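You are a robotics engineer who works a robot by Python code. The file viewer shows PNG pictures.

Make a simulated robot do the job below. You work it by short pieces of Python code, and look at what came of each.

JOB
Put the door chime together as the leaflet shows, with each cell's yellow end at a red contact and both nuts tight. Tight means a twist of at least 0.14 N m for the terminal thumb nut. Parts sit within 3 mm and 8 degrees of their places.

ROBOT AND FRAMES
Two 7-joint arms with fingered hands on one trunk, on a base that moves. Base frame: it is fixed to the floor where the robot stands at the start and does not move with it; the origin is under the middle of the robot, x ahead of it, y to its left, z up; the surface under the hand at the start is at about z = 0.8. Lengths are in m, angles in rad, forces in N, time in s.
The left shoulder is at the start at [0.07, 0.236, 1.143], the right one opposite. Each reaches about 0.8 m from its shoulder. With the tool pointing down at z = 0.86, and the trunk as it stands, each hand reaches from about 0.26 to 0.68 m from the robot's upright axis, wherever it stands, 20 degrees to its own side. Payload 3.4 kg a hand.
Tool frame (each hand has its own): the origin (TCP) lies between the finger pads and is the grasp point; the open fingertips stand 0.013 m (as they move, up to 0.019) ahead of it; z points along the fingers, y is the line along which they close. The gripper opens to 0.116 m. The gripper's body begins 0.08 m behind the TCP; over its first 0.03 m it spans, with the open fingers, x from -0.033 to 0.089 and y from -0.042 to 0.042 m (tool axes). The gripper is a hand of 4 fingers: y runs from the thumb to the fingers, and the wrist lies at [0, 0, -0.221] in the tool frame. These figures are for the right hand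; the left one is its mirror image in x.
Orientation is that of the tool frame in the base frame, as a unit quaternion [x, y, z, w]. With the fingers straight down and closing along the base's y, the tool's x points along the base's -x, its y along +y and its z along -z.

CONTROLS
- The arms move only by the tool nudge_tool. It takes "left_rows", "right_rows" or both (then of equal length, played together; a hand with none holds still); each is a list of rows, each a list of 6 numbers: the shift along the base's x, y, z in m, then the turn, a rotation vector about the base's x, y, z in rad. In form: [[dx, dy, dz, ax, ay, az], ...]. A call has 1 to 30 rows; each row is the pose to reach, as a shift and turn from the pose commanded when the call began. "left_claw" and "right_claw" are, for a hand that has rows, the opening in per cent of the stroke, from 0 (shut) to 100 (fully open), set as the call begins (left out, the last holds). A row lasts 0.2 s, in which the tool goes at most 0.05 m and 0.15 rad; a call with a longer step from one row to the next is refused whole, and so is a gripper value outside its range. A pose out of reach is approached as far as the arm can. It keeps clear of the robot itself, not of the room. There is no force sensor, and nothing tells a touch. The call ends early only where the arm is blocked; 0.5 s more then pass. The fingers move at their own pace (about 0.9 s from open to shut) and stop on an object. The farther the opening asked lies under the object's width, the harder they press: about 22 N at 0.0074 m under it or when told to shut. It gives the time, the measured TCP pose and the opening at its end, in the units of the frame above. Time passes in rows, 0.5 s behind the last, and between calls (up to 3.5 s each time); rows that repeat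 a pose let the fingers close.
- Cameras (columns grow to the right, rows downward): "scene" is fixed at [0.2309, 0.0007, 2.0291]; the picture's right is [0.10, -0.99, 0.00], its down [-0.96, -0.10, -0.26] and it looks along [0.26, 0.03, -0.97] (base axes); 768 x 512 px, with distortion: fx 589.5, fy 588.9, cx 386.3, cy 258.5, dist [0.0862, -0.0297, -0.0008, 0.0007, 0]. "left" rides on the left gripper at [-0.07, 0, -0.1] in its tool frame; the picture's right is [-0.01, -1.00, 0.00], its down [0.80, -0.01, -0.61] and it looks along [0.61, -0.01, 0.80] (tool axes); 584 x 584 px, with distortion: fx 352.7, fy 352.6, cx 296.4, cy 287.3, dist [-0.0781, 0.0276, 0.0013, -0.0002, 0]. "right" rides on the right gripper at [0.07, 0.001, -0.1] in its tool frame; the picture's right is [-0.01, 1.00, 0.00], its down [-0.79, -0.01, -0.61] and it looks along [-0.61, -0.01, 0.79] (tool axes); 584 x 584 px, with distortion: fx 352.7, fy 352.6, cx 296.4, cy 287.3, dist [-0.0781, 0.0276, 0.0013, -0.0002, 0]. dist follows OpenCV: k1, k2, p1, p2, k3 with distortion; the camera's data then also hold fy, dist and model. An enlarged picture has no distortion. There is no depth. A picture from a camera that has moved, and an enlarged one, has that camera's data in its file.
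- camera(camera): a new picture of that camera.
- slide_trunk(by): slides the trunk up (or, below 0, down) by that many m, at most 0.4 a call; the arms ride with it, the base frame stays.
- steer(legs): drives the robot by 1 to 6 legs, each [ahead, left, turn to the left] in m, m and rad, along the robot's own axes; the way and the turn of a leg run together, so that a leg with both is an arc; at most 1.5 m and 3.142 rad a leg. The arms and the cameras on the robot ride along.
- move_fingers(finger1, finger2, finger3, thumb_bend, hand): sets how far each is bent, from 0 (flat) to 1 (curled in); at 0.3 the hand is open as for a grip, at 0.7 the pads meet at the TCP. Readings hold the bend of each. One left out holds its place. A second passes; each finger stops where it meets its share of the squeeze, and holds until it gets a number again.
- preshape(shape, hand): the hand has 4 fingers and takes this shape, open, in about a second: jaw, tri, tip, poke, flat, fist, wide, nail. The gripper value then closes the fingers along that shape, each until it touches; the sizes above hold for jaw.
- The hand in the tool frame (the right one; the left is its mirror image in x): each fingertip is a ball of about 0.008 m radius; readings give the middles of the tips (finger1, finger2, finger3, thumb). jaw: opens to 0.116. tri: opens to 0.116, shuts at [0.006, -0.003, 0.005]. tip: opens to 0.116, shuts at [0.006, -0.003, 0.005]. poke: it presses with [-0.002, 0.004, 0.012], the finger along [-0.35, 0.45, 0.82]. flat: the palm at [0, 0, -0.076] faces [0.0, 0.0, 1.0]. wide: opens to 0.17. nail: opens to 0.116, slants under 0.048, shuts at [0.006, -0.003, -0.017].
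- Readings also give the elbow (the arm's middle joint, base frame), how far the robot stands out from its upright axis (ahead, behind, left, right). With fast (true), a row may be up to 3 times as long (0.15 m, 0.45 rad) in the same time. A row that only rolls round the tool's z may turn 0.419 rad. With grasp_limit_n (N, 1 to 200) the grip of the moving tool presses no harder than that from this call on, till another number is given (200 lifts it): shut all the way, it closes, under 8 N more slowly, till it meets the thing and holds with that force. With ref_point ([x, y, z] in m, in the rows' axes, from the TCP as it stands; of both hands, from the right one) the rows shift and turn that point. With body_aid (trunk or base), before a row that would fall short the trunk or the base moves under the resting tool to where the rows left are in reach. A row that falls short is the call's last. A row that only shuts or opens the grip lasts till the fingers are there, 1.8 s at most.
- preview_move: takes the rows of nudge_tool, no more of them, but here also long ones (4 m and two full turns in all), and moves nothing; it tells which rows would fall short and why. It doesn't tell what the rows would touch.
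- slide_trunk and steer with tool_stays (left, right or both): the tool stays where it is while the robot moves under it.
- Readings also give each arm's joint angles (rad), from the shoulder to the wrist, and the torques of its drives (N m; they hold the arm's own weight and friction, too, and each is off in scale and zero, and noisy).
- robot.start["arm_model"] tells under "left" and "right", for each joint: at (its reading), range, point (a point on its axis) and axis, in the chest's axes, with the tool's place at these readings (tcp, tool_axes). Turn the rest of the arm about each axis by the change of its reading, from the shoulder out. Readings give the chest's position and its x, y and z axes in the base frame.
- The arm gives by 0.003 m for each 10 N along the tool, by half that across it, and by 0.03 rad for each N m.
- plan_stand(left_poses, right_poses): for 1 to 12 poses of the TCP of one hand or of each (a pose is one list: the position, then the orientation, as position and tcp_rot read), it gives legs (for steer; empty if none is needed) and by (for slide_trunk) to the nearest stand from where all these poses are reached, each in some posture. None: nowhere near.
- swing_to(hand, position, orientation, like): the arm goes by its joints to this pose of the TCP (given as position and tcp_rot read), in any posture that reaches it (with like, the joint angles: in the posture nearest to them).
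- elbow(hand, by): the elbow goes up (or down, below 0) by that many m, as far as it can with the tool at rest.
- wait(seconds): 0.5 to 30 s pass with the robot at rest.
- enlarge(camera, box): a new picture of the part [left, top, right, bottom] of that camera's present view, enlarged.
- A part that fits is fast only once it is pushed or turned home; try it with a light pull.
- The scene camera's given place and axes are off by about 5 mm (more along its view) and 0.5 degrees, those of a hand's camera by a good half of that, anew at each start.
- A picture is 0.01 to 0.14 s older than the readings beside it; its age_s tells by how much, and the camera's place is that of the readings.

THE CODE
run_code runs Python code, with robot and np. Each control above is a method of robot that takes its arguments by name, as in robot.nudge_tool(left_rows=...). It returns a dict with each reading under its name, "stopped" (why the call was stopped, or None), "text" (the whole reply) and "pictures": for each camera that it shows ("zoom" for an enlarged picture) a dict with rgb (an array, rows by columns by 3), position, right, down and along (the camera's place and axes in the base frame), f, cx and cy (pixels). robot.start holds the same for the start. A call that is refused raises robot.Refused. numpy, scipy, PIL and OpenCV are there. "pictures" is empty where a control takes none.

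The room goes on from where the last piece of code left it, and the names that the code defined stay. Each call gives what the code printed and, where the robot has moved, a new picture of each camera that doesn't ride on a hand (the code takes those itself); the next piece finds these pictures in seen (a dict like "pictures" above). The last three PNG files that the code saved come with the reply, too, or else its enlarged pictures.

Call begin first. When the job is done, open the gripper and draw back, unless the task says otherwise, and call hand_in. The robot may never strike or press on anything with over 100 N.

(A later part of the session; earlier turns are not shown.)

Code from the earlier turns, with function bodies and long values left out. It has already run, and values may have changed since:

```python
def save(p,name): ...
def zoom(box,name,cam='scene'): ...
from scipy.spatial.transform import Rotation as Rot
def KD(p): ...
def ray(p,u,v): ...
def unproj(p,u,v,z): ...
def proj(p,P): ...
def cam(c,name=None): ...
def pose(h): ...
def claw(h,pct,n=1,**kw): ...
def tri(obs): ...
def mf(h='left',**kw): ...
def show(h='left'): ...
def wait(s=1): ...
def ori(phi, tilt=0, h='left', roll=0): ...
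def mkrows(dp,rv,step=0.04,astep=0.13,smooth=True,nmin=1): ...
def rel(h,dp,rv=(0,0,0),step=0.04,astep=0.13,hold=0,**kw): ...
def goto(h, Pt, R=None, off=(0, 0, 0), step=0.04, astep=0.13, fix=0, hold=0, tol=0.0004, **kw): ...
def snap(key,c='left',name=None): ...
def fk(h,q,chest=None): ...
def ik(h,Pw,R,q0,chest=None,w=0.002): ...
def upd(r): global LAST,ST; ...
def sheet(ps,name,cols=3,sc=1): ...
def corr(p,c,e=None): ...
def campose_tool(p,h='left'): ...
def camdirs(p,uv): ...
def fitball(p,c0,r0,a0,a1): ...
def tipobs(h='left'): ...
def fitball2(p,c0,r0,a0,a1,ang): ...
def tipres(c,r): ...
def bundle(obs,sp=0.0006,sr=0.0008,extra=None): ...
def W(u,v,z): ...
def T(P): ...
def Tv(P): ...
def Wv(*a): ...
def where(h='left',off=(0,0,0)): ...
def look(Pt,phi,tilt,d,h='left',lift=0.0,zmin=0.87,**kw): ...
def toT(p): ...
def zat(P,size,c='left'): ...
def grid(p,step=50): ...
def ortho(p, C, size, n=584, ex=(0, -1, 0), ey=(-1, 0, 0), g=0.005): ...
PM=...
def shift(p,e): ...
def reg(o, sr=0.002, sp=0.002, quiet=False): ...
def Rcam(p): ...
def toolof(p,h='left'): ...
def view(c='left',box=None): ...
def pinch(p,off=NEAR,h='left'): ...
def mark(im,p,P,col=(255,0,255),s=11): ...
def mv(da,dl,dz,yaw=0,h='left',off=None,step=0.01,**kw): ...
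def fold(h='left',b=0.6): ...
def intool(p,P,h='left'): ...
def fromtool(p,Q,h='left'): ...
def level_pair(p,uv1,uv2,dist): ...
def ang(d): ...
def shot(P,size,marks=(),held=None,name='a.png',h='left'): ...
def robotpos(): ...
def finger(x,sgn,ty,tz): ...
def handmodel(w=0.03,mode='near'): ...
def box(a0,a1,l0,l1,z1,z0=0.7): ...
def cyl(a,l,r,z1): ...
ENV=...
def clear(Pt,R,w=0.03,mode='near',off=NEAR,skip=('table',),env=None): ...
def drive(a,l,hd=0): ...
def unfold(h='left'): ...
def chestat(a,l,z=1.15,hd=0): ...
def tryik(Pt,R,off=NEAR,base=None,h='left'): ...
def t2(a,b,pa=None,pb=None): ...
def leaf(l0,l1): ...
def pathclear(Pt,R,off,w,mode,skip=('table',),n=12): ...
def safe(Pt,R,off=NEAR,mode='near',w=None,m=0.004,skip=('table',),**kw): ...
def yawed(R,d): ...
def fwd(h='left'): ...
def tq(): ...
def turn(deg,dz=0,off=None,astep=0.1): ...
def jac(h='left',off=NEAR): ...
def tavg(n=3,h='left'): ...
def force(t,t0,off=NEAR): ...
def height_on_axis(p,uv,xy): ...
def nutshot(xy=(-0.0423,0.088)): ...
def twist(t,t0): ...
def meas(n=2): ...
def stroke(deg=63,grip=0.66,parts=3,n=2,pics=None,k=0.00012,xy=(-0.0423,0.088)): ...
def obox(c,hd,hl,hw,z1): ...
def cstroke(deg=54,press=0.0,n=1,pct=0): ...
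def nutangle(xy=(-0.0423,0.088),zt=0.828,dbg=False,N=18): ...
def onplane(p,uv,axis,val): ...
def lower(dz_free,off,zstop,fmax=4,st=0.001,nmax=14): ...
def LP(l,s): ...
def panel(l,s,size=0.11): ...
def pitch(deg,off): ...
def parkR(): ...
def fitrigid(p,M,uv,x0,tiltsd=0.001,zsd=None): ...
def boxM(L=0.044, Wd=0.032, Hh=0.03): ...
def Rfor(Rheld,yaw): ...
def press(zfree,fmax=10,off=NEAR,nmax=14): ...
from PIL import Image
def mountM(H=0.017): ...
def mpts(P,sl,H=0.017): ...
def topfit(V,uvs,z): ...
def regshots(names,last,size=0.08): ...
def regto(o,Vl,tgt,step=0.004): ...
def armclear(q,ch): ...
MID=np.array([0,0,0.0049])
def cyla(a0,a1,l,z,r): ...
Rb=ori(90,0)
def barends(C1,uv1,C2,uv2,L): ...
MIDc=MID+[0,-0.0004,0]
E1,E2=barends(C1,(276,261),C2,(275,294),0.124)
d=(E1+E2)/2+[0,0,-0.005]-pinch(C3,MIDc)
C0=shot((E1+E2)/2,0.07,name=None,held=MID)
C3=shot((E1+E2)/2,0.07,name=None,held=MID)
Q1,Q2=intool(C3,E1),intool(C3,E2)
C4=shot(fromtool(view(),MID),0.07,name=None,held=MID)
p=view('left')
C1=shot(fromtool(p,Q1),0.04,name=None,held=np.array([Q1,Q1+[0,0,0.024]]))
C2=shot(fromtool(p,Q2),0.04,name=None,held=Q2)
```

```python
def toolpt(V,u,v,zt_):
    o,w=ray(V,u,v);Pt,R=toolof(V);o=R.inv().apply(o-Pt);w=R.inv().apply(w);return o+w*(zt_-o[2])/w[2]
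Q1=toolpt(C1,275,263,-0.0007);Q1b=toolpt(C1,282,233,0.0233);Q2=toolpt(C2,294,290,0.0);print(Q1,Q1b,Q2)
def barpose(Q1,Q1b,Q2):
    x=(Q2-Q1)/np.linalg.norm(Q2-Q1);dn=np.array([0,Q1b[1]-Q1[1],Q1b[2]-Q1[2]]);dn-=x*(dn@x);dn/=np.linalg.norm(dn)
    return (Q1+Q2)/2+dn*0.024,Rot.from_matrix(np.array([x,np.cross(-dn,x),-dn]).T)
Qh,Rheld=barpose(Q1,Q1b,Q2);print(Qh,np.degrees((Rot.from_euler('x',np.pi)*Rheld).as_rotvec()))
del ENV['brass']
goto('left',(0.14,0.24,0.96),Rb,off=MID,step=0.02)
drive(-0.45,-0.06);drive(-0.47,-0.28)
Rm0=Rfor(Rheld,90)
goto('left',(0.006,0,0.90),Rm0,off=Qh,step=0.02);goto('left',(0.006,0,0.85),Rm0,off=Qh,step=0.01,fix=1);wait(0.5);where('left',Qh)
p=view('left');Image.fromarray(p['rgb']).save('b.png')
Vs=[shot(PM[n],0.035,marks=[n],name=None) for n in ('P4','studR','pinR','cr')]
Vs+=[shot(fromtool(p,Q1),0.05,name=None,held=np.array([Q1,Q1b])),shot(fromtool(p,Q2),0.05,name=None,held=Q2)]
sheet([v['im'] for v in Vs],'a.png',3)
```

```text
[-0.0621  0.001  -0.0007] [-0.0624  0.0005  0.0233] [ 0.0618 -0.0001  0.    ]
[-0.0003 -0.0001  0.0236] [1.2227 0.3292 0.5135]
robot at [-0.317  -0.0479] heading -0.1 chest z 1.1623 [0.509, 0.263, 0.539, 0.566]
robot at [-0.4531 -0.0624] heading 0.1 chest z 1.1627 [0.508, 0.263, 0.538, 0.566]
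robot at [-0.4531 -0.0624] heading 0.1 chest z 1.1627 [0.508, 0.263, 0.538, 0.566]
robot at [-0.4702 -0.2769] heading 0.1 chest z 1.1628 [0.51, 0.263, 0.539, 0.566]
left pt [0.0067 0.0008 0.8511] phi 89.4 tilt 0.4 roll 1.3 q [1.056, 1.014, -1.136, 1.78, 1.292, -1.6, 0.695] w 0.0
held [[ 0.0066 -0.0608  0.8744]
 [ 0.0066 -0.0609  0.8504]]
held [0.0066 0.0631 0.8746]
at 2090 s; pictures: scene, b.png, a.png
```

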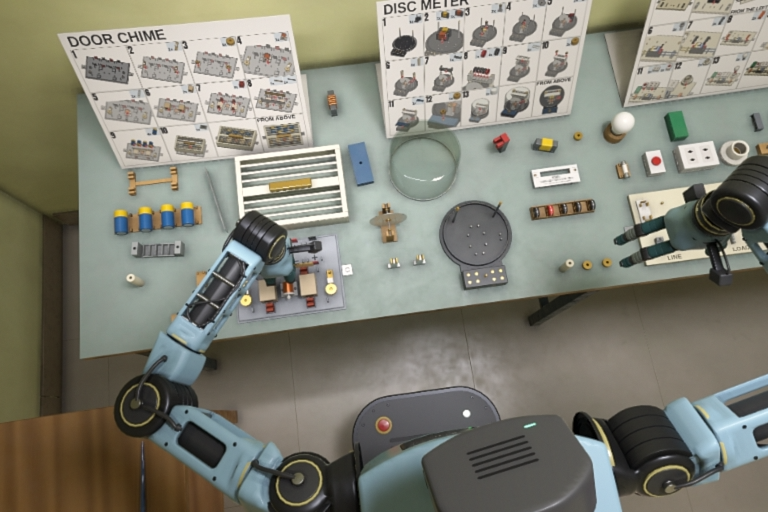

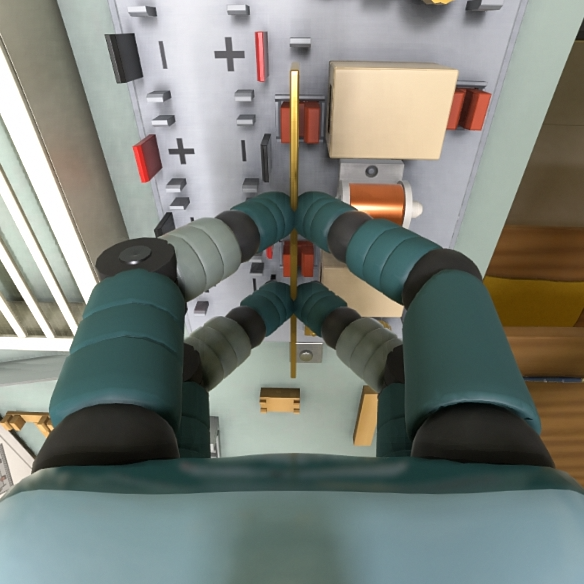

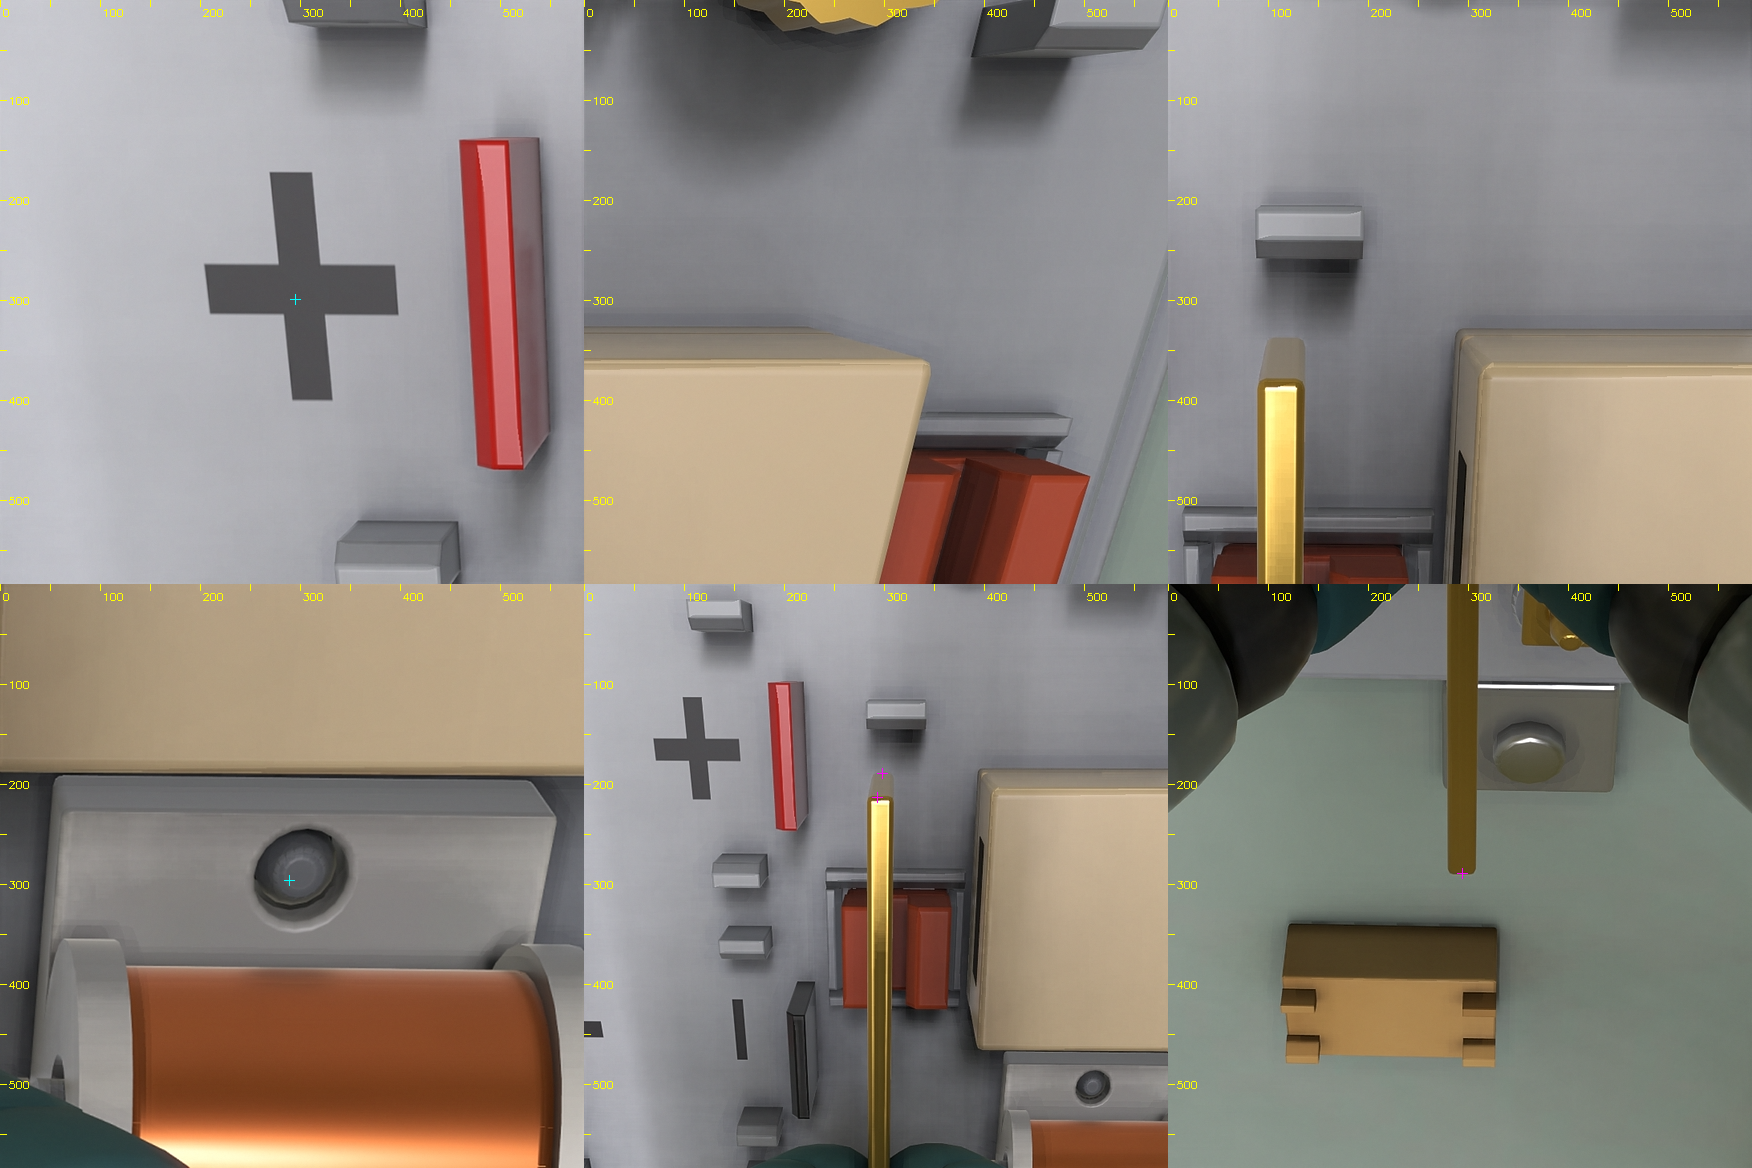

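```python
Q1=toolpt(Vs[4],296,212,-0.0007);Q1b=toolpt(Vs[4],300,188,0.0233);Q2=toolpt(Vs[5],294,290,0.0);print(Q1,Q1b,Q2)
Qh,Rheld=barpose(Q1,Q1b,Q2)
d=regto([(Vs[0],301,289,'P4'),(Vs[3],298,284,'cr'),(Vs[5],402,57,'pinL')],Vs[4],(0.006,0.0,0.829))
mv(d[0],d[1],0,off=Qh,step=0.004);mv(0,0,d[2],off=Qh,step=0.004);wait(0.5)
p=view('left');Image.fromarray(p['rgb']).save('b.png')
def barshots(names,a0):
    p=view('left')
    Vs=[shot(PM[n],0.035,marks=[n],name=None) for n in names]
    Vs+=[shot(fromtool(p,Q1)+[0,0.012,0],0.05,name=None,held=np.array([Q1,Q1b])),shot(fromtool(p,Q2)-[0,0.012,0.008],0.05,name=None,held=Q2)]
    sheet([v['im'] for v in Vs],'a.png',3);return Vs
Vs=barshots(('P4','P3','pinL','cr'),0.006)
```

```text
[-0.0622  0.0007 -0.0007] [-0.0625  0.0003  0.0233] [ 0.0619 -0.0001 -0.    ]
reg [ 0.0005  0.0007 -0.0002 -0.0013  0.0001 -0.0004] res mm [-0.05 -0.06  0.03  0.17  0.03 -0.14]
held at [0.007  0.0019 0.8503] [-0.1713 -0.1823 89.8276]
d [-0.001  -0.0019 -0.0213]
held [[ 0.0059 -0.0612  0.8522]
 [ 0.0061 -0.0614  0.8282]]
held [0.0064 0.0629 0.8521]
at 2093 s; pictures: scene, b.png, a.png
```

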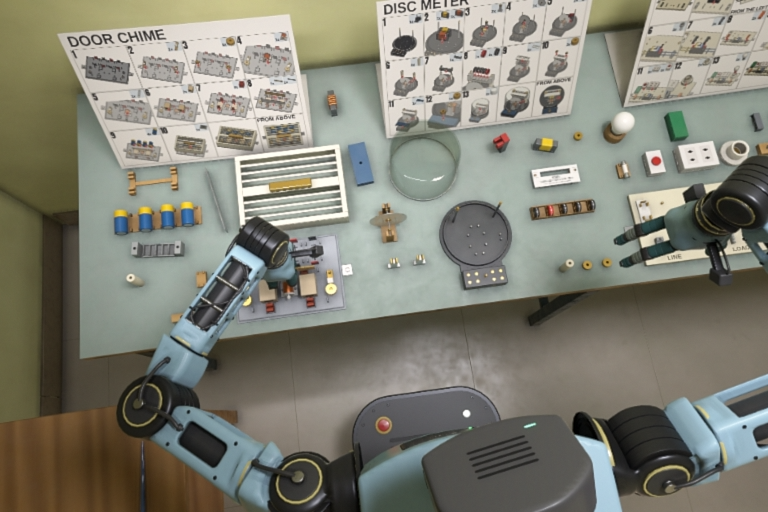

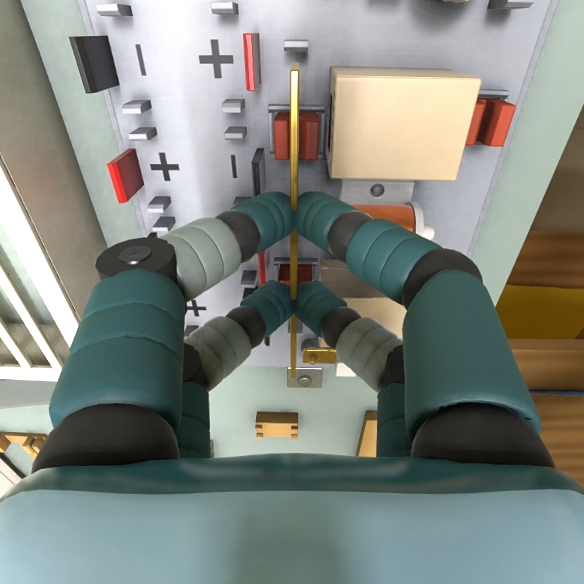

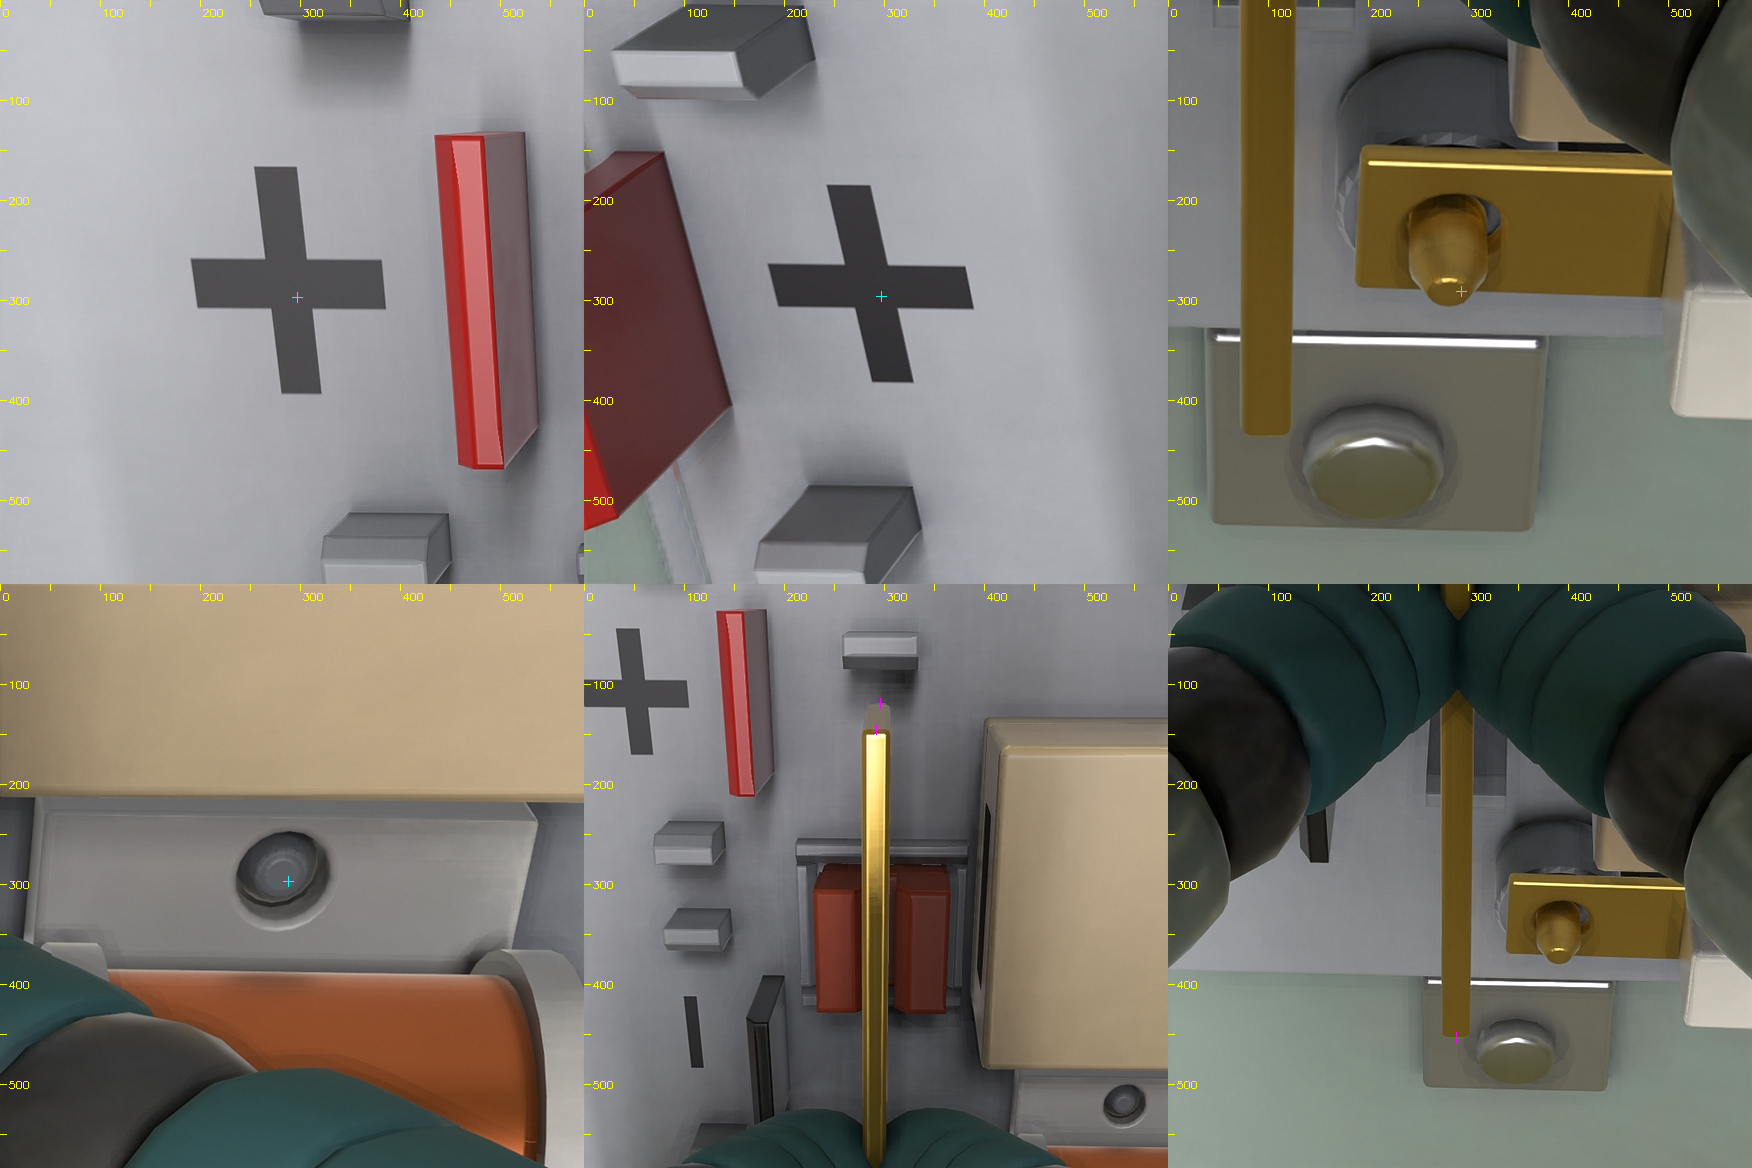

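```python
d=regto([(Vs[0],288,284,'P4'),(Vs[1],287,286,'P3'),(Vs[2],280,290,'pinL'),(Vs[3],283,283,'cr')],Vs[4],(0.006,0.0,0.8255))
mv(d[0],d[1],0,off=Qh,step=0.004);mv(0,0,d[2],off=Qh,step=0.003);wait(0.5)
Vs=barshots(('P4','P3','pinL','cr'),0.006)
```

```text
reg [-0.0005  0.0008 -0.0002 -0.0017  0.0002  0.0002] res mm [-0.02 -0.05 -0.07 -0.09  0.22 -0.15 -0.07  0.26]
held at [0.0059 0.0016 0.828 ] [-0.5879 -0.4136 89.7605]
d [ 0.0001 -0.0016 -0.0025]
held [[ 0.0046 -0.0615  0.8503]
 [ 0.0048 -0.0617  0.8263]]
held [0.0049 0.0626 0.8502]
at 2094 s; pictures: scene, a.png
```

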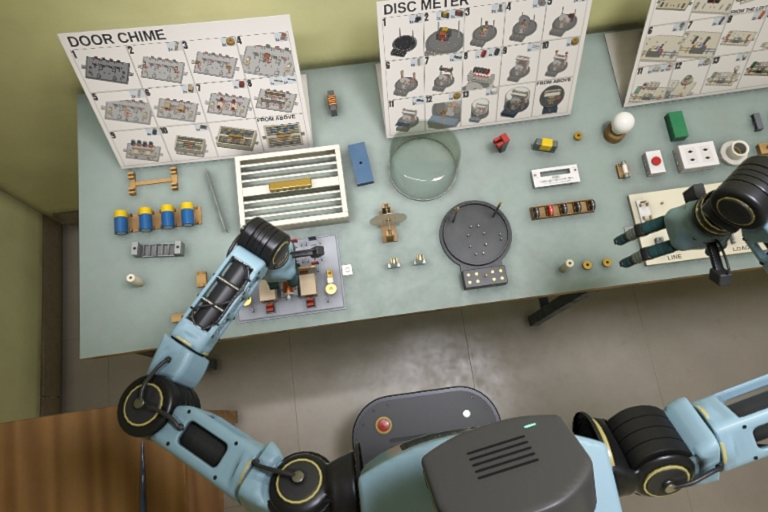

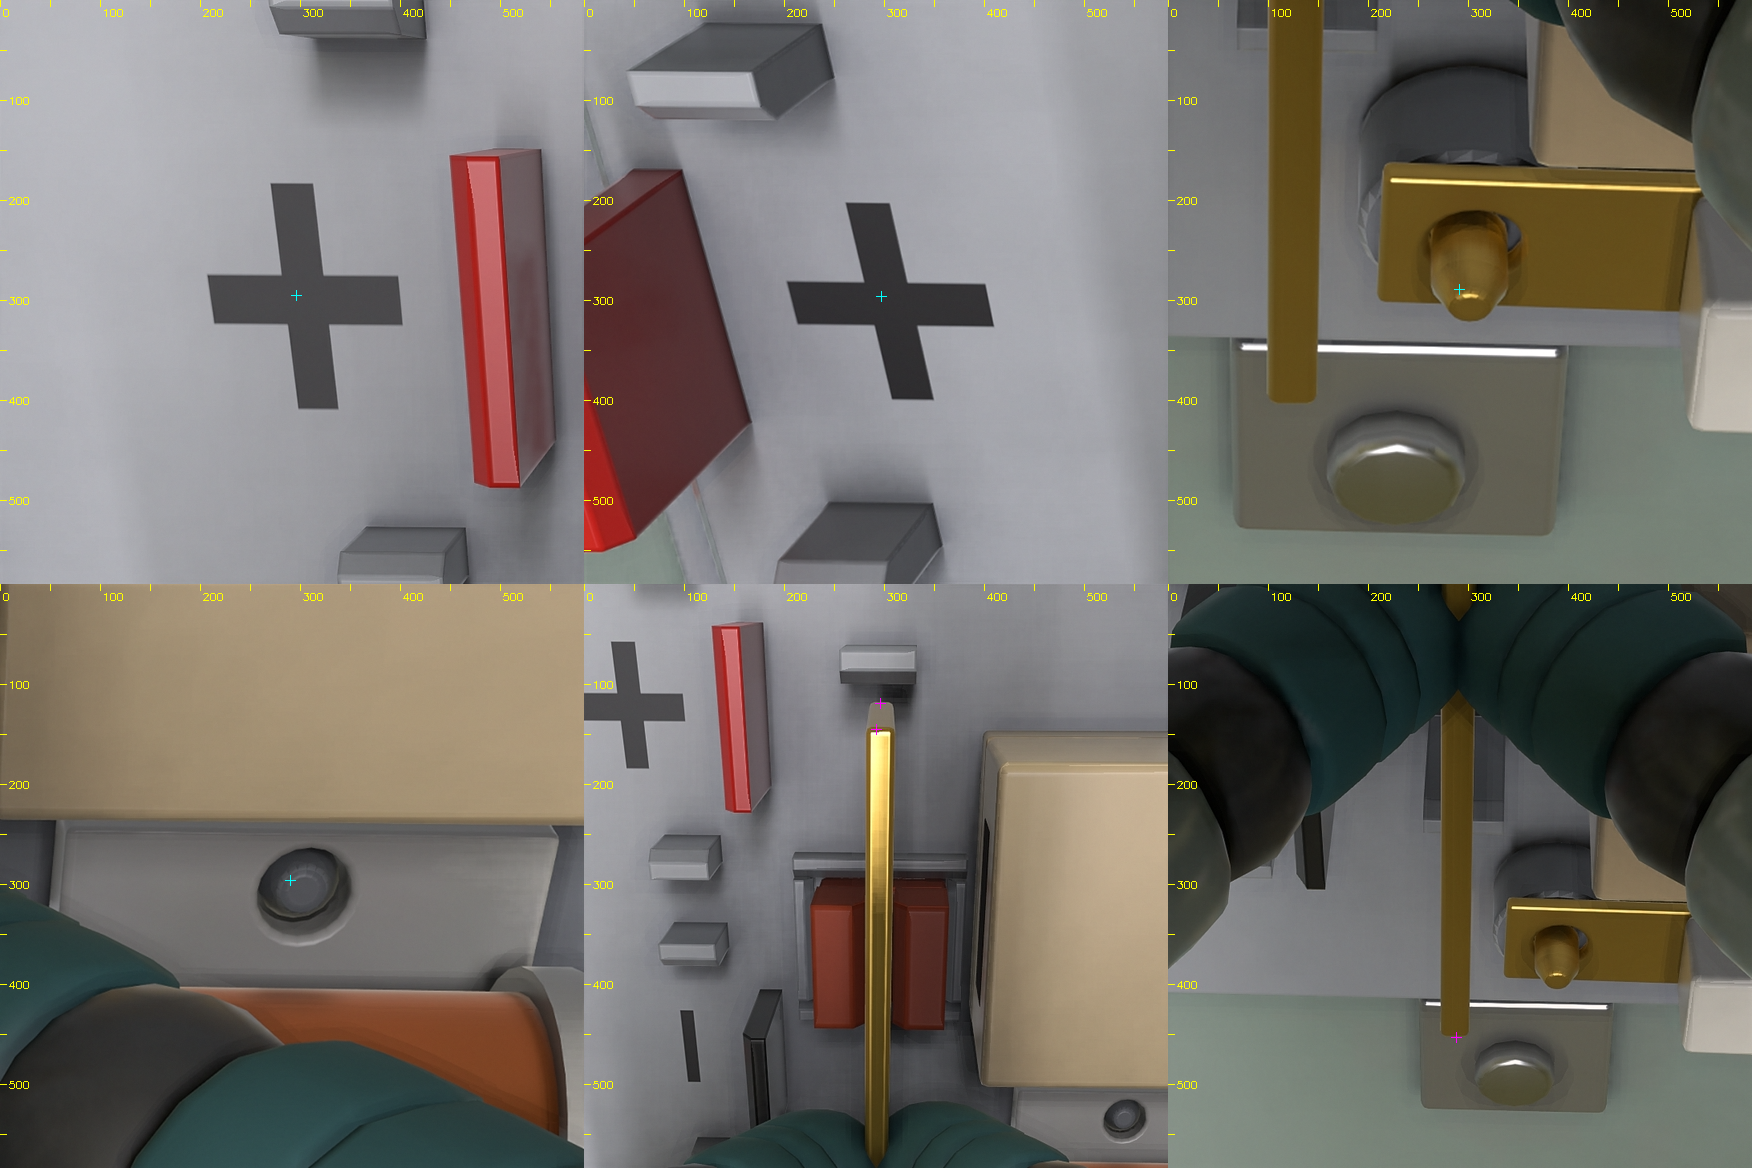

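```python
d=regto([(Vs[0],305,300,'P4'),(Vs[1],306,304,'P3'),(Vs[2],302,305,'pinL'),(Vs[3],305,301,'cr')],Vs[4],(0.006,0.0,0.8235))
mv(d[0],d[1],0,off=Qh,step=0.004)
F=lower(d[2],Qh,0.8178,fmax=3,nmax=6);show()
Vs=barshots(('P4','P3','pinL','cr'),0.006)
```

```text
reg [ 0.0008 -0.0001 -0.0008 -0.0011  0.0002 -0.0004] res mm [-0.   -0.06 -0.03 -0.05  0.13 -0.1  -0.06  0.19]
held at [0.0058 0.0004 0.8254] [-0.5011 -0.3675 89.8127]
d [ 0.0002 -0.0004 -0.0019]
0.8237 F [-0.2  0.4  0.6] | 0.8221 F [-0.4  0.   0.4] | 0.8208 F [-0.2  0.2  0. ] | 0.8203 F [-0.3  0.1  0.1] | 0.8190 F [0.1 0.3 0.2] | 0.8184 F [0.1 0.3 0.2] | 
jaw 0.0 [0.71, 0.71, 0.71, 0.7] [[-0.019, 0.0063, 0.0042], [0.0183, 0.0067, 0.0042], [0.0192, -0.0061, 0.0046], [-0.0186, -0.0056, 0.004]]
held [[ 0.0054 -0.0641  0.8423]
 [ 0.0057 -0.0642  0.8183]]
held [0.0058 0.06   0.8424]
at 2105 s; pictures: scene, a.png
```

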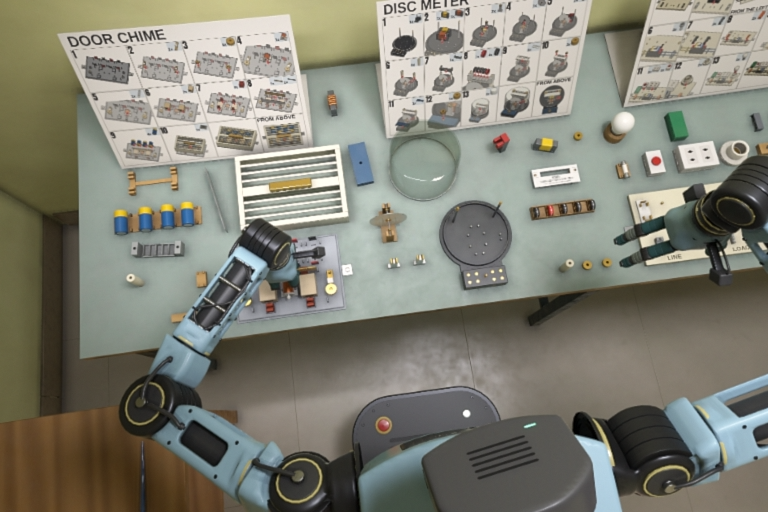

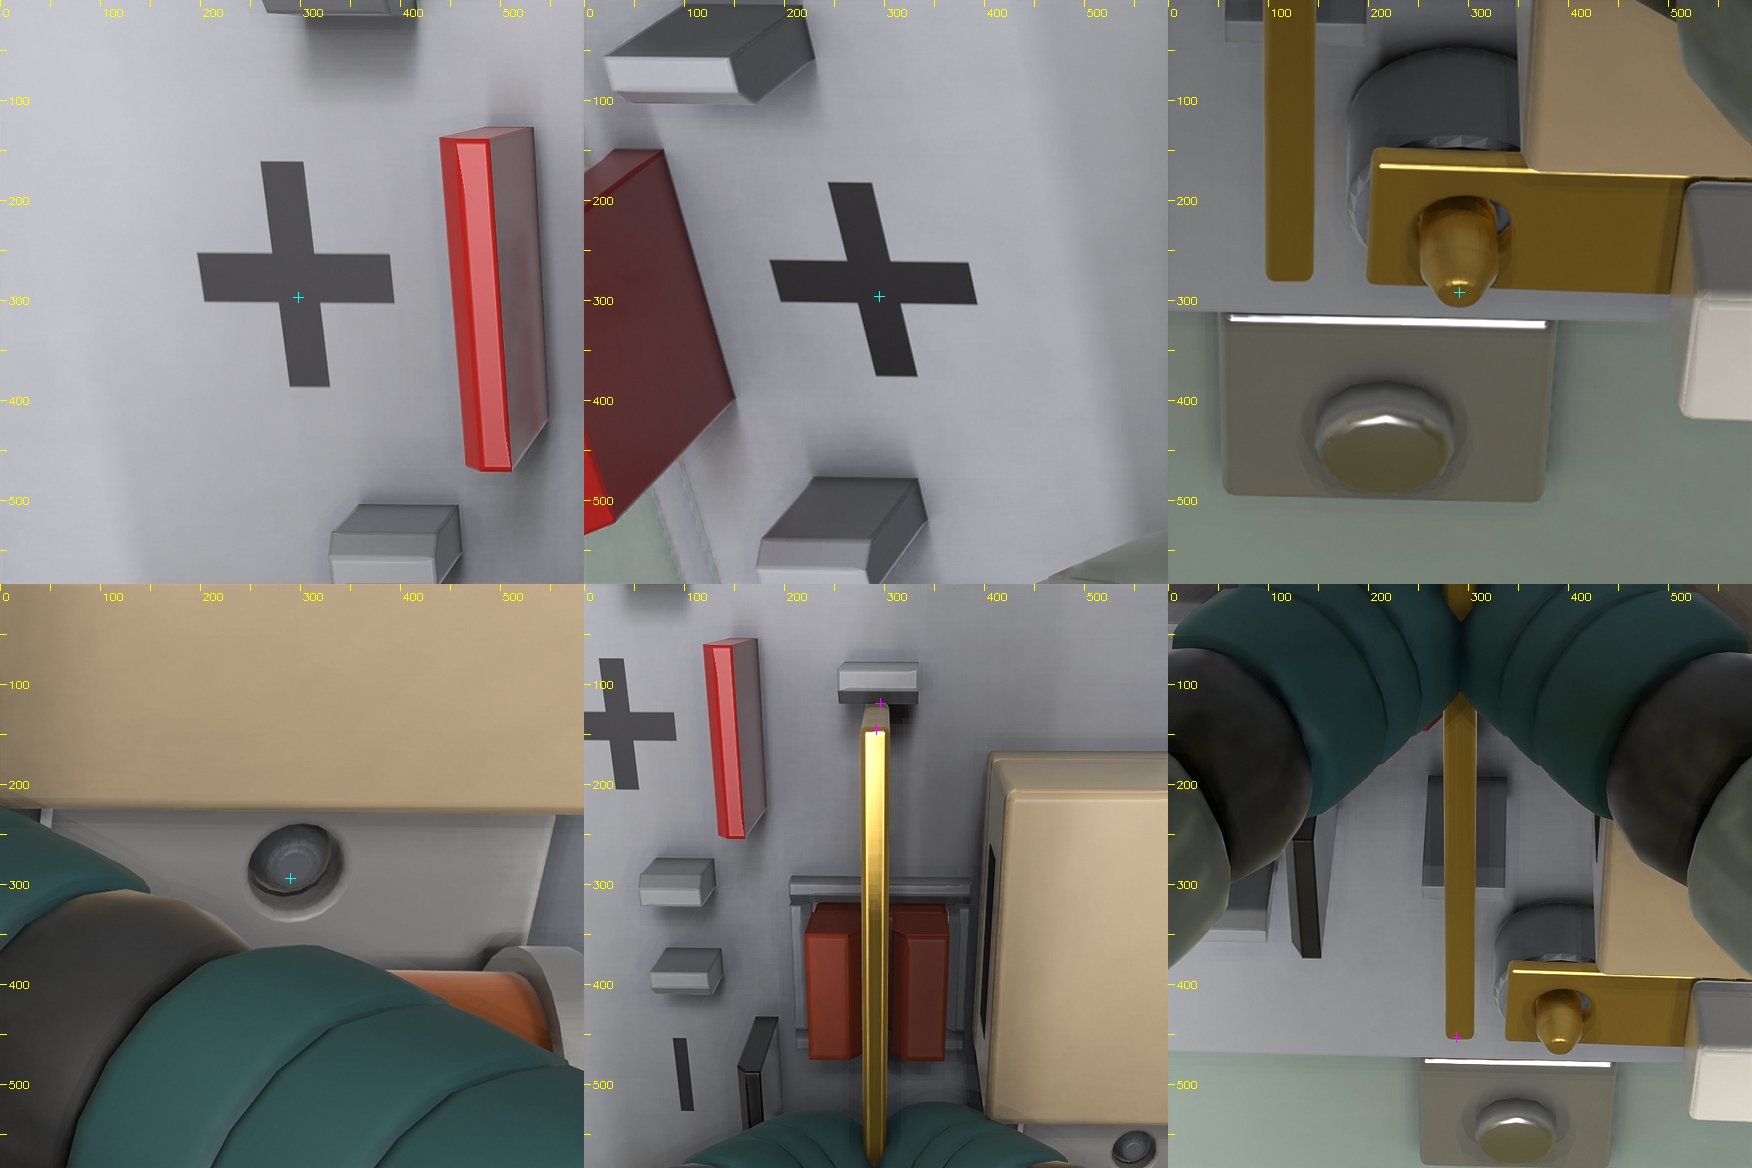

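```python
d=regto([(Vs[0],296,278,'P4'),(Vs[1],289,282,'P3'),(Vs[2],291,293,'pinL'),(Vs[3],294,276,'cr')],Vs[4],(0.006,0.0,0.817))
mv(0,d[1]*0.9,0,off=Qh,step=0.004);mv(0,0,max(d[2],-0.001),off=Qh);wait(0.5)
V1=shot((0.006,-0.045,0.83),0.06,name=None)
claw('left',6,3,grasp_limit_n=200);wait(0.5);show()
V2=shot((0.006,-0.045,0.83),0.06,name=None)
mv(0,0,0.012,off=Qh,step=0.003);mv(0,0,0.03,off=Qh,step=0.01);claw('left',40,2);wait(0.5)
V3=shot((0.006,0,0.83),0.15,name=None)
sheet([V1['im'],V2['im'],V3['im']],'a.png',3)
```

```text
reg [ 0.0001  0.0012 -0.0005 -0.0024  0.0003 -0.0001] res mm [-0.07 -0.03 -0.03 -0.07  0.11 -0.19  0.04  0.24]
held at [ 0.0059 -0.0009  0.8179] [-0.5837 -0.4827 89.7974]
d [ 0.0001  0.0009 -0.0009]
jaw 0.0059 [0.69, 0.69, 0.69, 0.68] [[-0.0189, 0.0084, 0.0036], [0.0188, 0.0097, 0.0025], [0.0197, -0.01, 0.0045], [-0.0188, -0.0097, 0.0038]]
at 2113 s; pictures: scene, a.png
```

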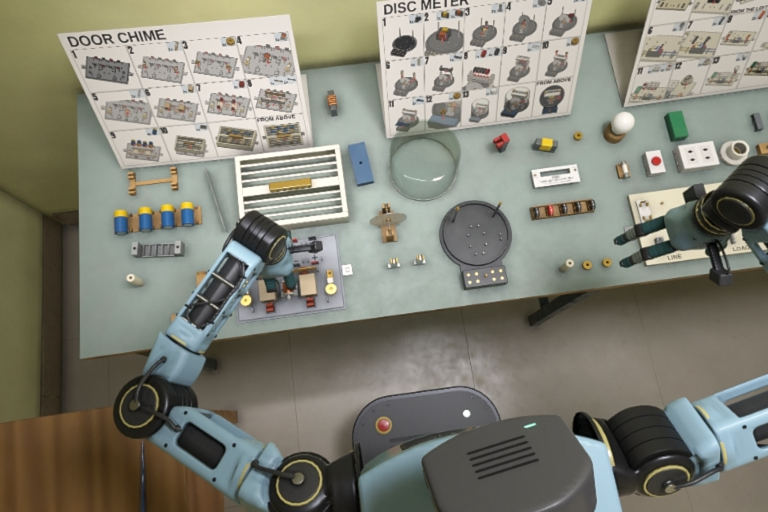

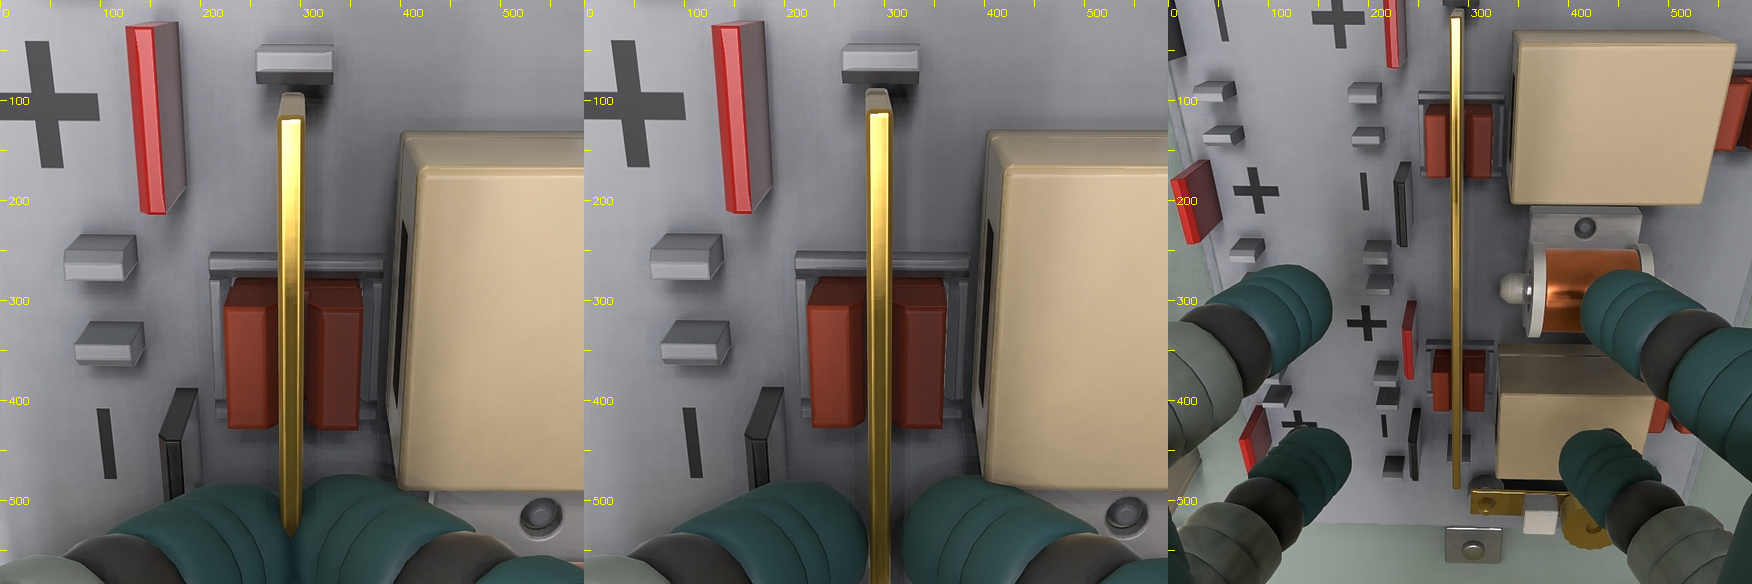

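```python
Vs=[shot(PM[n],0.035,marks=[n],name=None) for n in ('P4','P3','pinL','cr')]
Vs+=[shot((0.006,-0.06,0.8366),0.035,name=None,marks=[(0.006,-0.062,0.8366)]),shot((0.006,0.06,0.8366),0.035,name=None,marks=[(0.006,0.062,0.8366)])]
sheet([v['im'] for v in Vs],'a.png',3)
```

```text
at 2113 s; pictures: a.png
```

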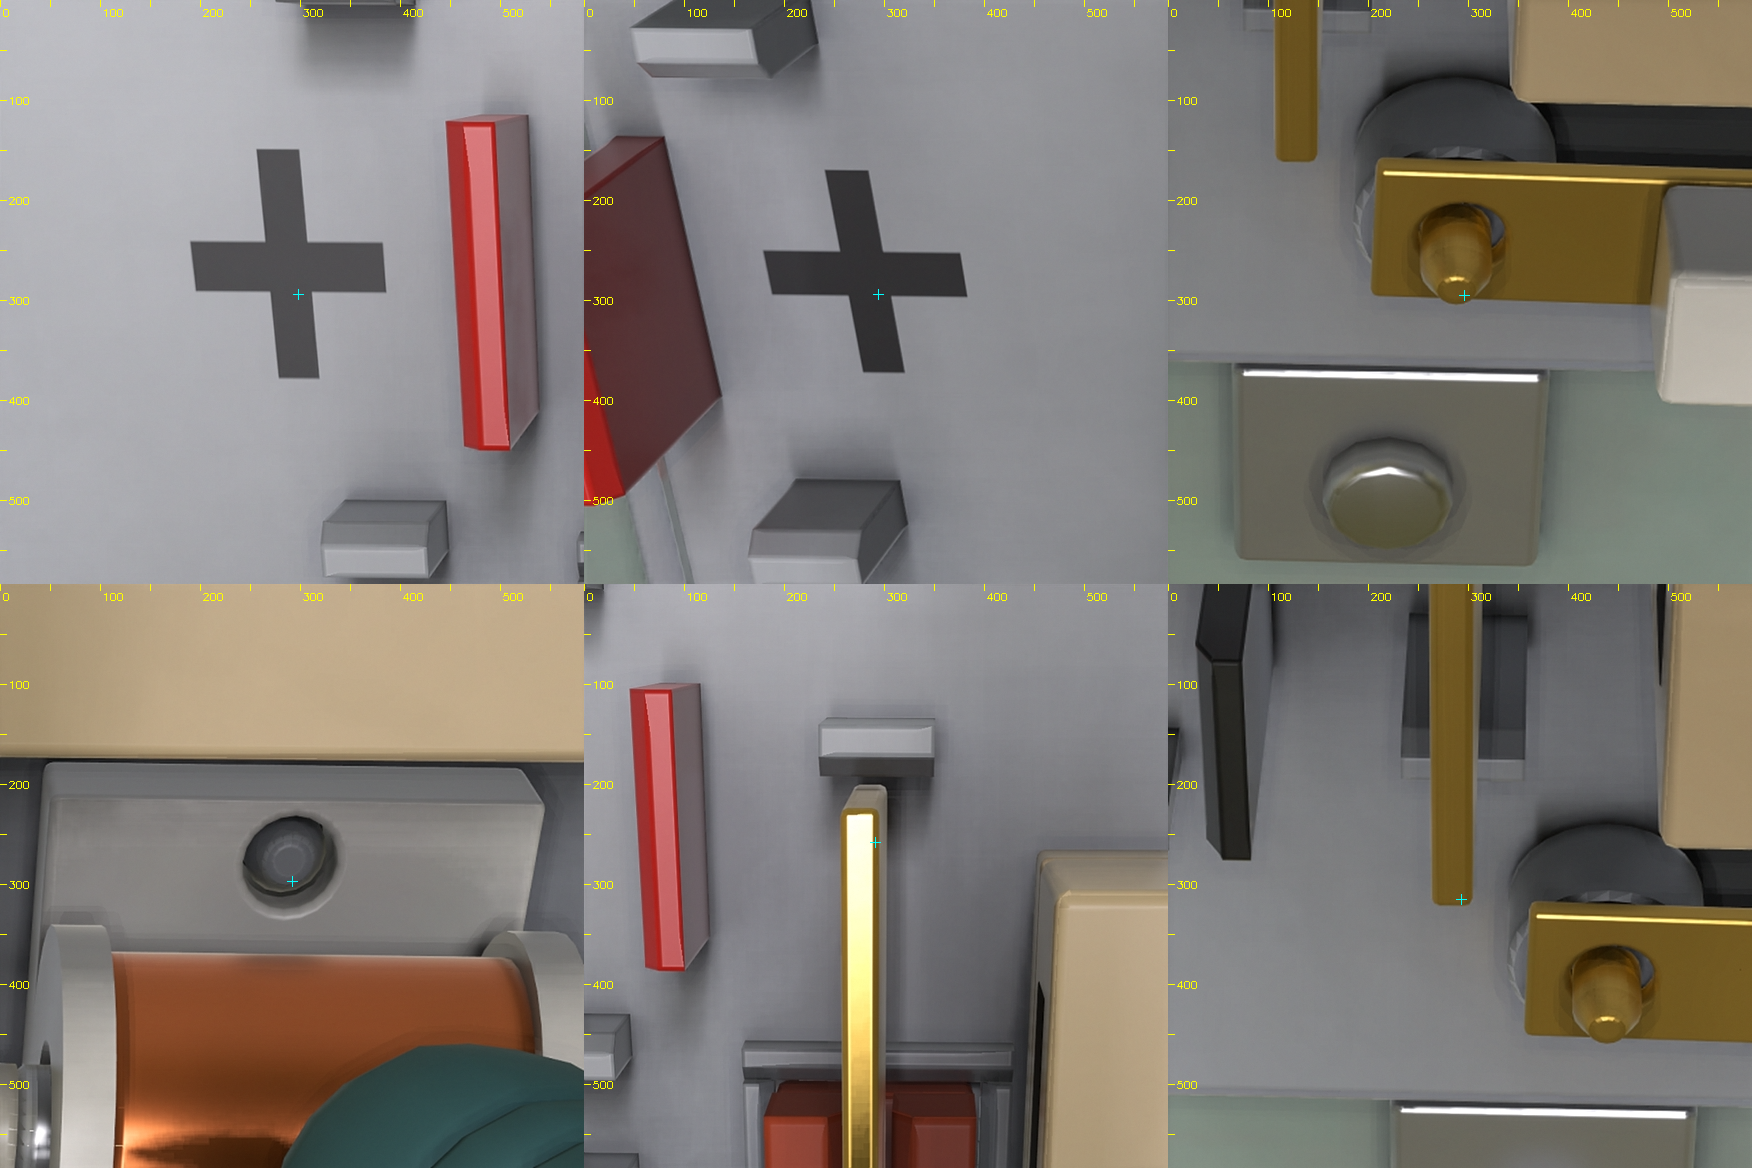

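```python
e=reg([(Vs[0],288,266,'P4'),(Vs[1],282,273,'P3'),(Vs[2],287,289,'pinL'),(Vs[3],288,276,'cr')])
Va,Vb=shift(Vs[4],e),shift(Vs[5],e)
E1,E2=barends(Va,(276,225),Vb,(284,321),0.124);print('bottom',unproj(Va,287,202,E1[2]-0.024))
P=pinch(Va,MIDc);claw('left',0,3)
mv(0.0065-P[0],0-P[1],0,off=MID)
press(0.846,fmax=6,off=MID,nmax=10)
mv(0,0,0.03,off=MID);claw('left',40,2);wait(0.5)
Vs=[shot(PM[n],0.035,marks=[n],name=None) for n in ('P4','P3','pinL','cr')]
Vs+=[shot((0.006,-0.06,0.8366),0.035,name=None,marks=[(0.006,-0.062,0.8366)]),shot((0.006,0.06,0.8366),0.035,name=None,marks=[(0.006,0.062,0.8366)])]
sheet([v['im'] for v in Vs],'a.png',3)
```

```text
reg [-0.0005  0.0016 -0.0007 -0.0008 -0.0003  0.0008] res mm [-0.01  0.06 -0.11 -0.03  0.07 -0.11  0.06  0.05]
ends [ 0.0065 -0.0624  0.8386] [0.006  0.0616 0.8386] mid [ 0.0062 -0.0004  0.8386] dir 90.24
bottom [ 0.0064 -0.0623  0.8146]
0.8467 0.3 | 0.8453 1.3 | 0.8449 2.9 | 0.8449 2.4 | 0.8438 5.6 | 0.8437 7.6 |
at 2129 s; pictures: scene, a.png
```

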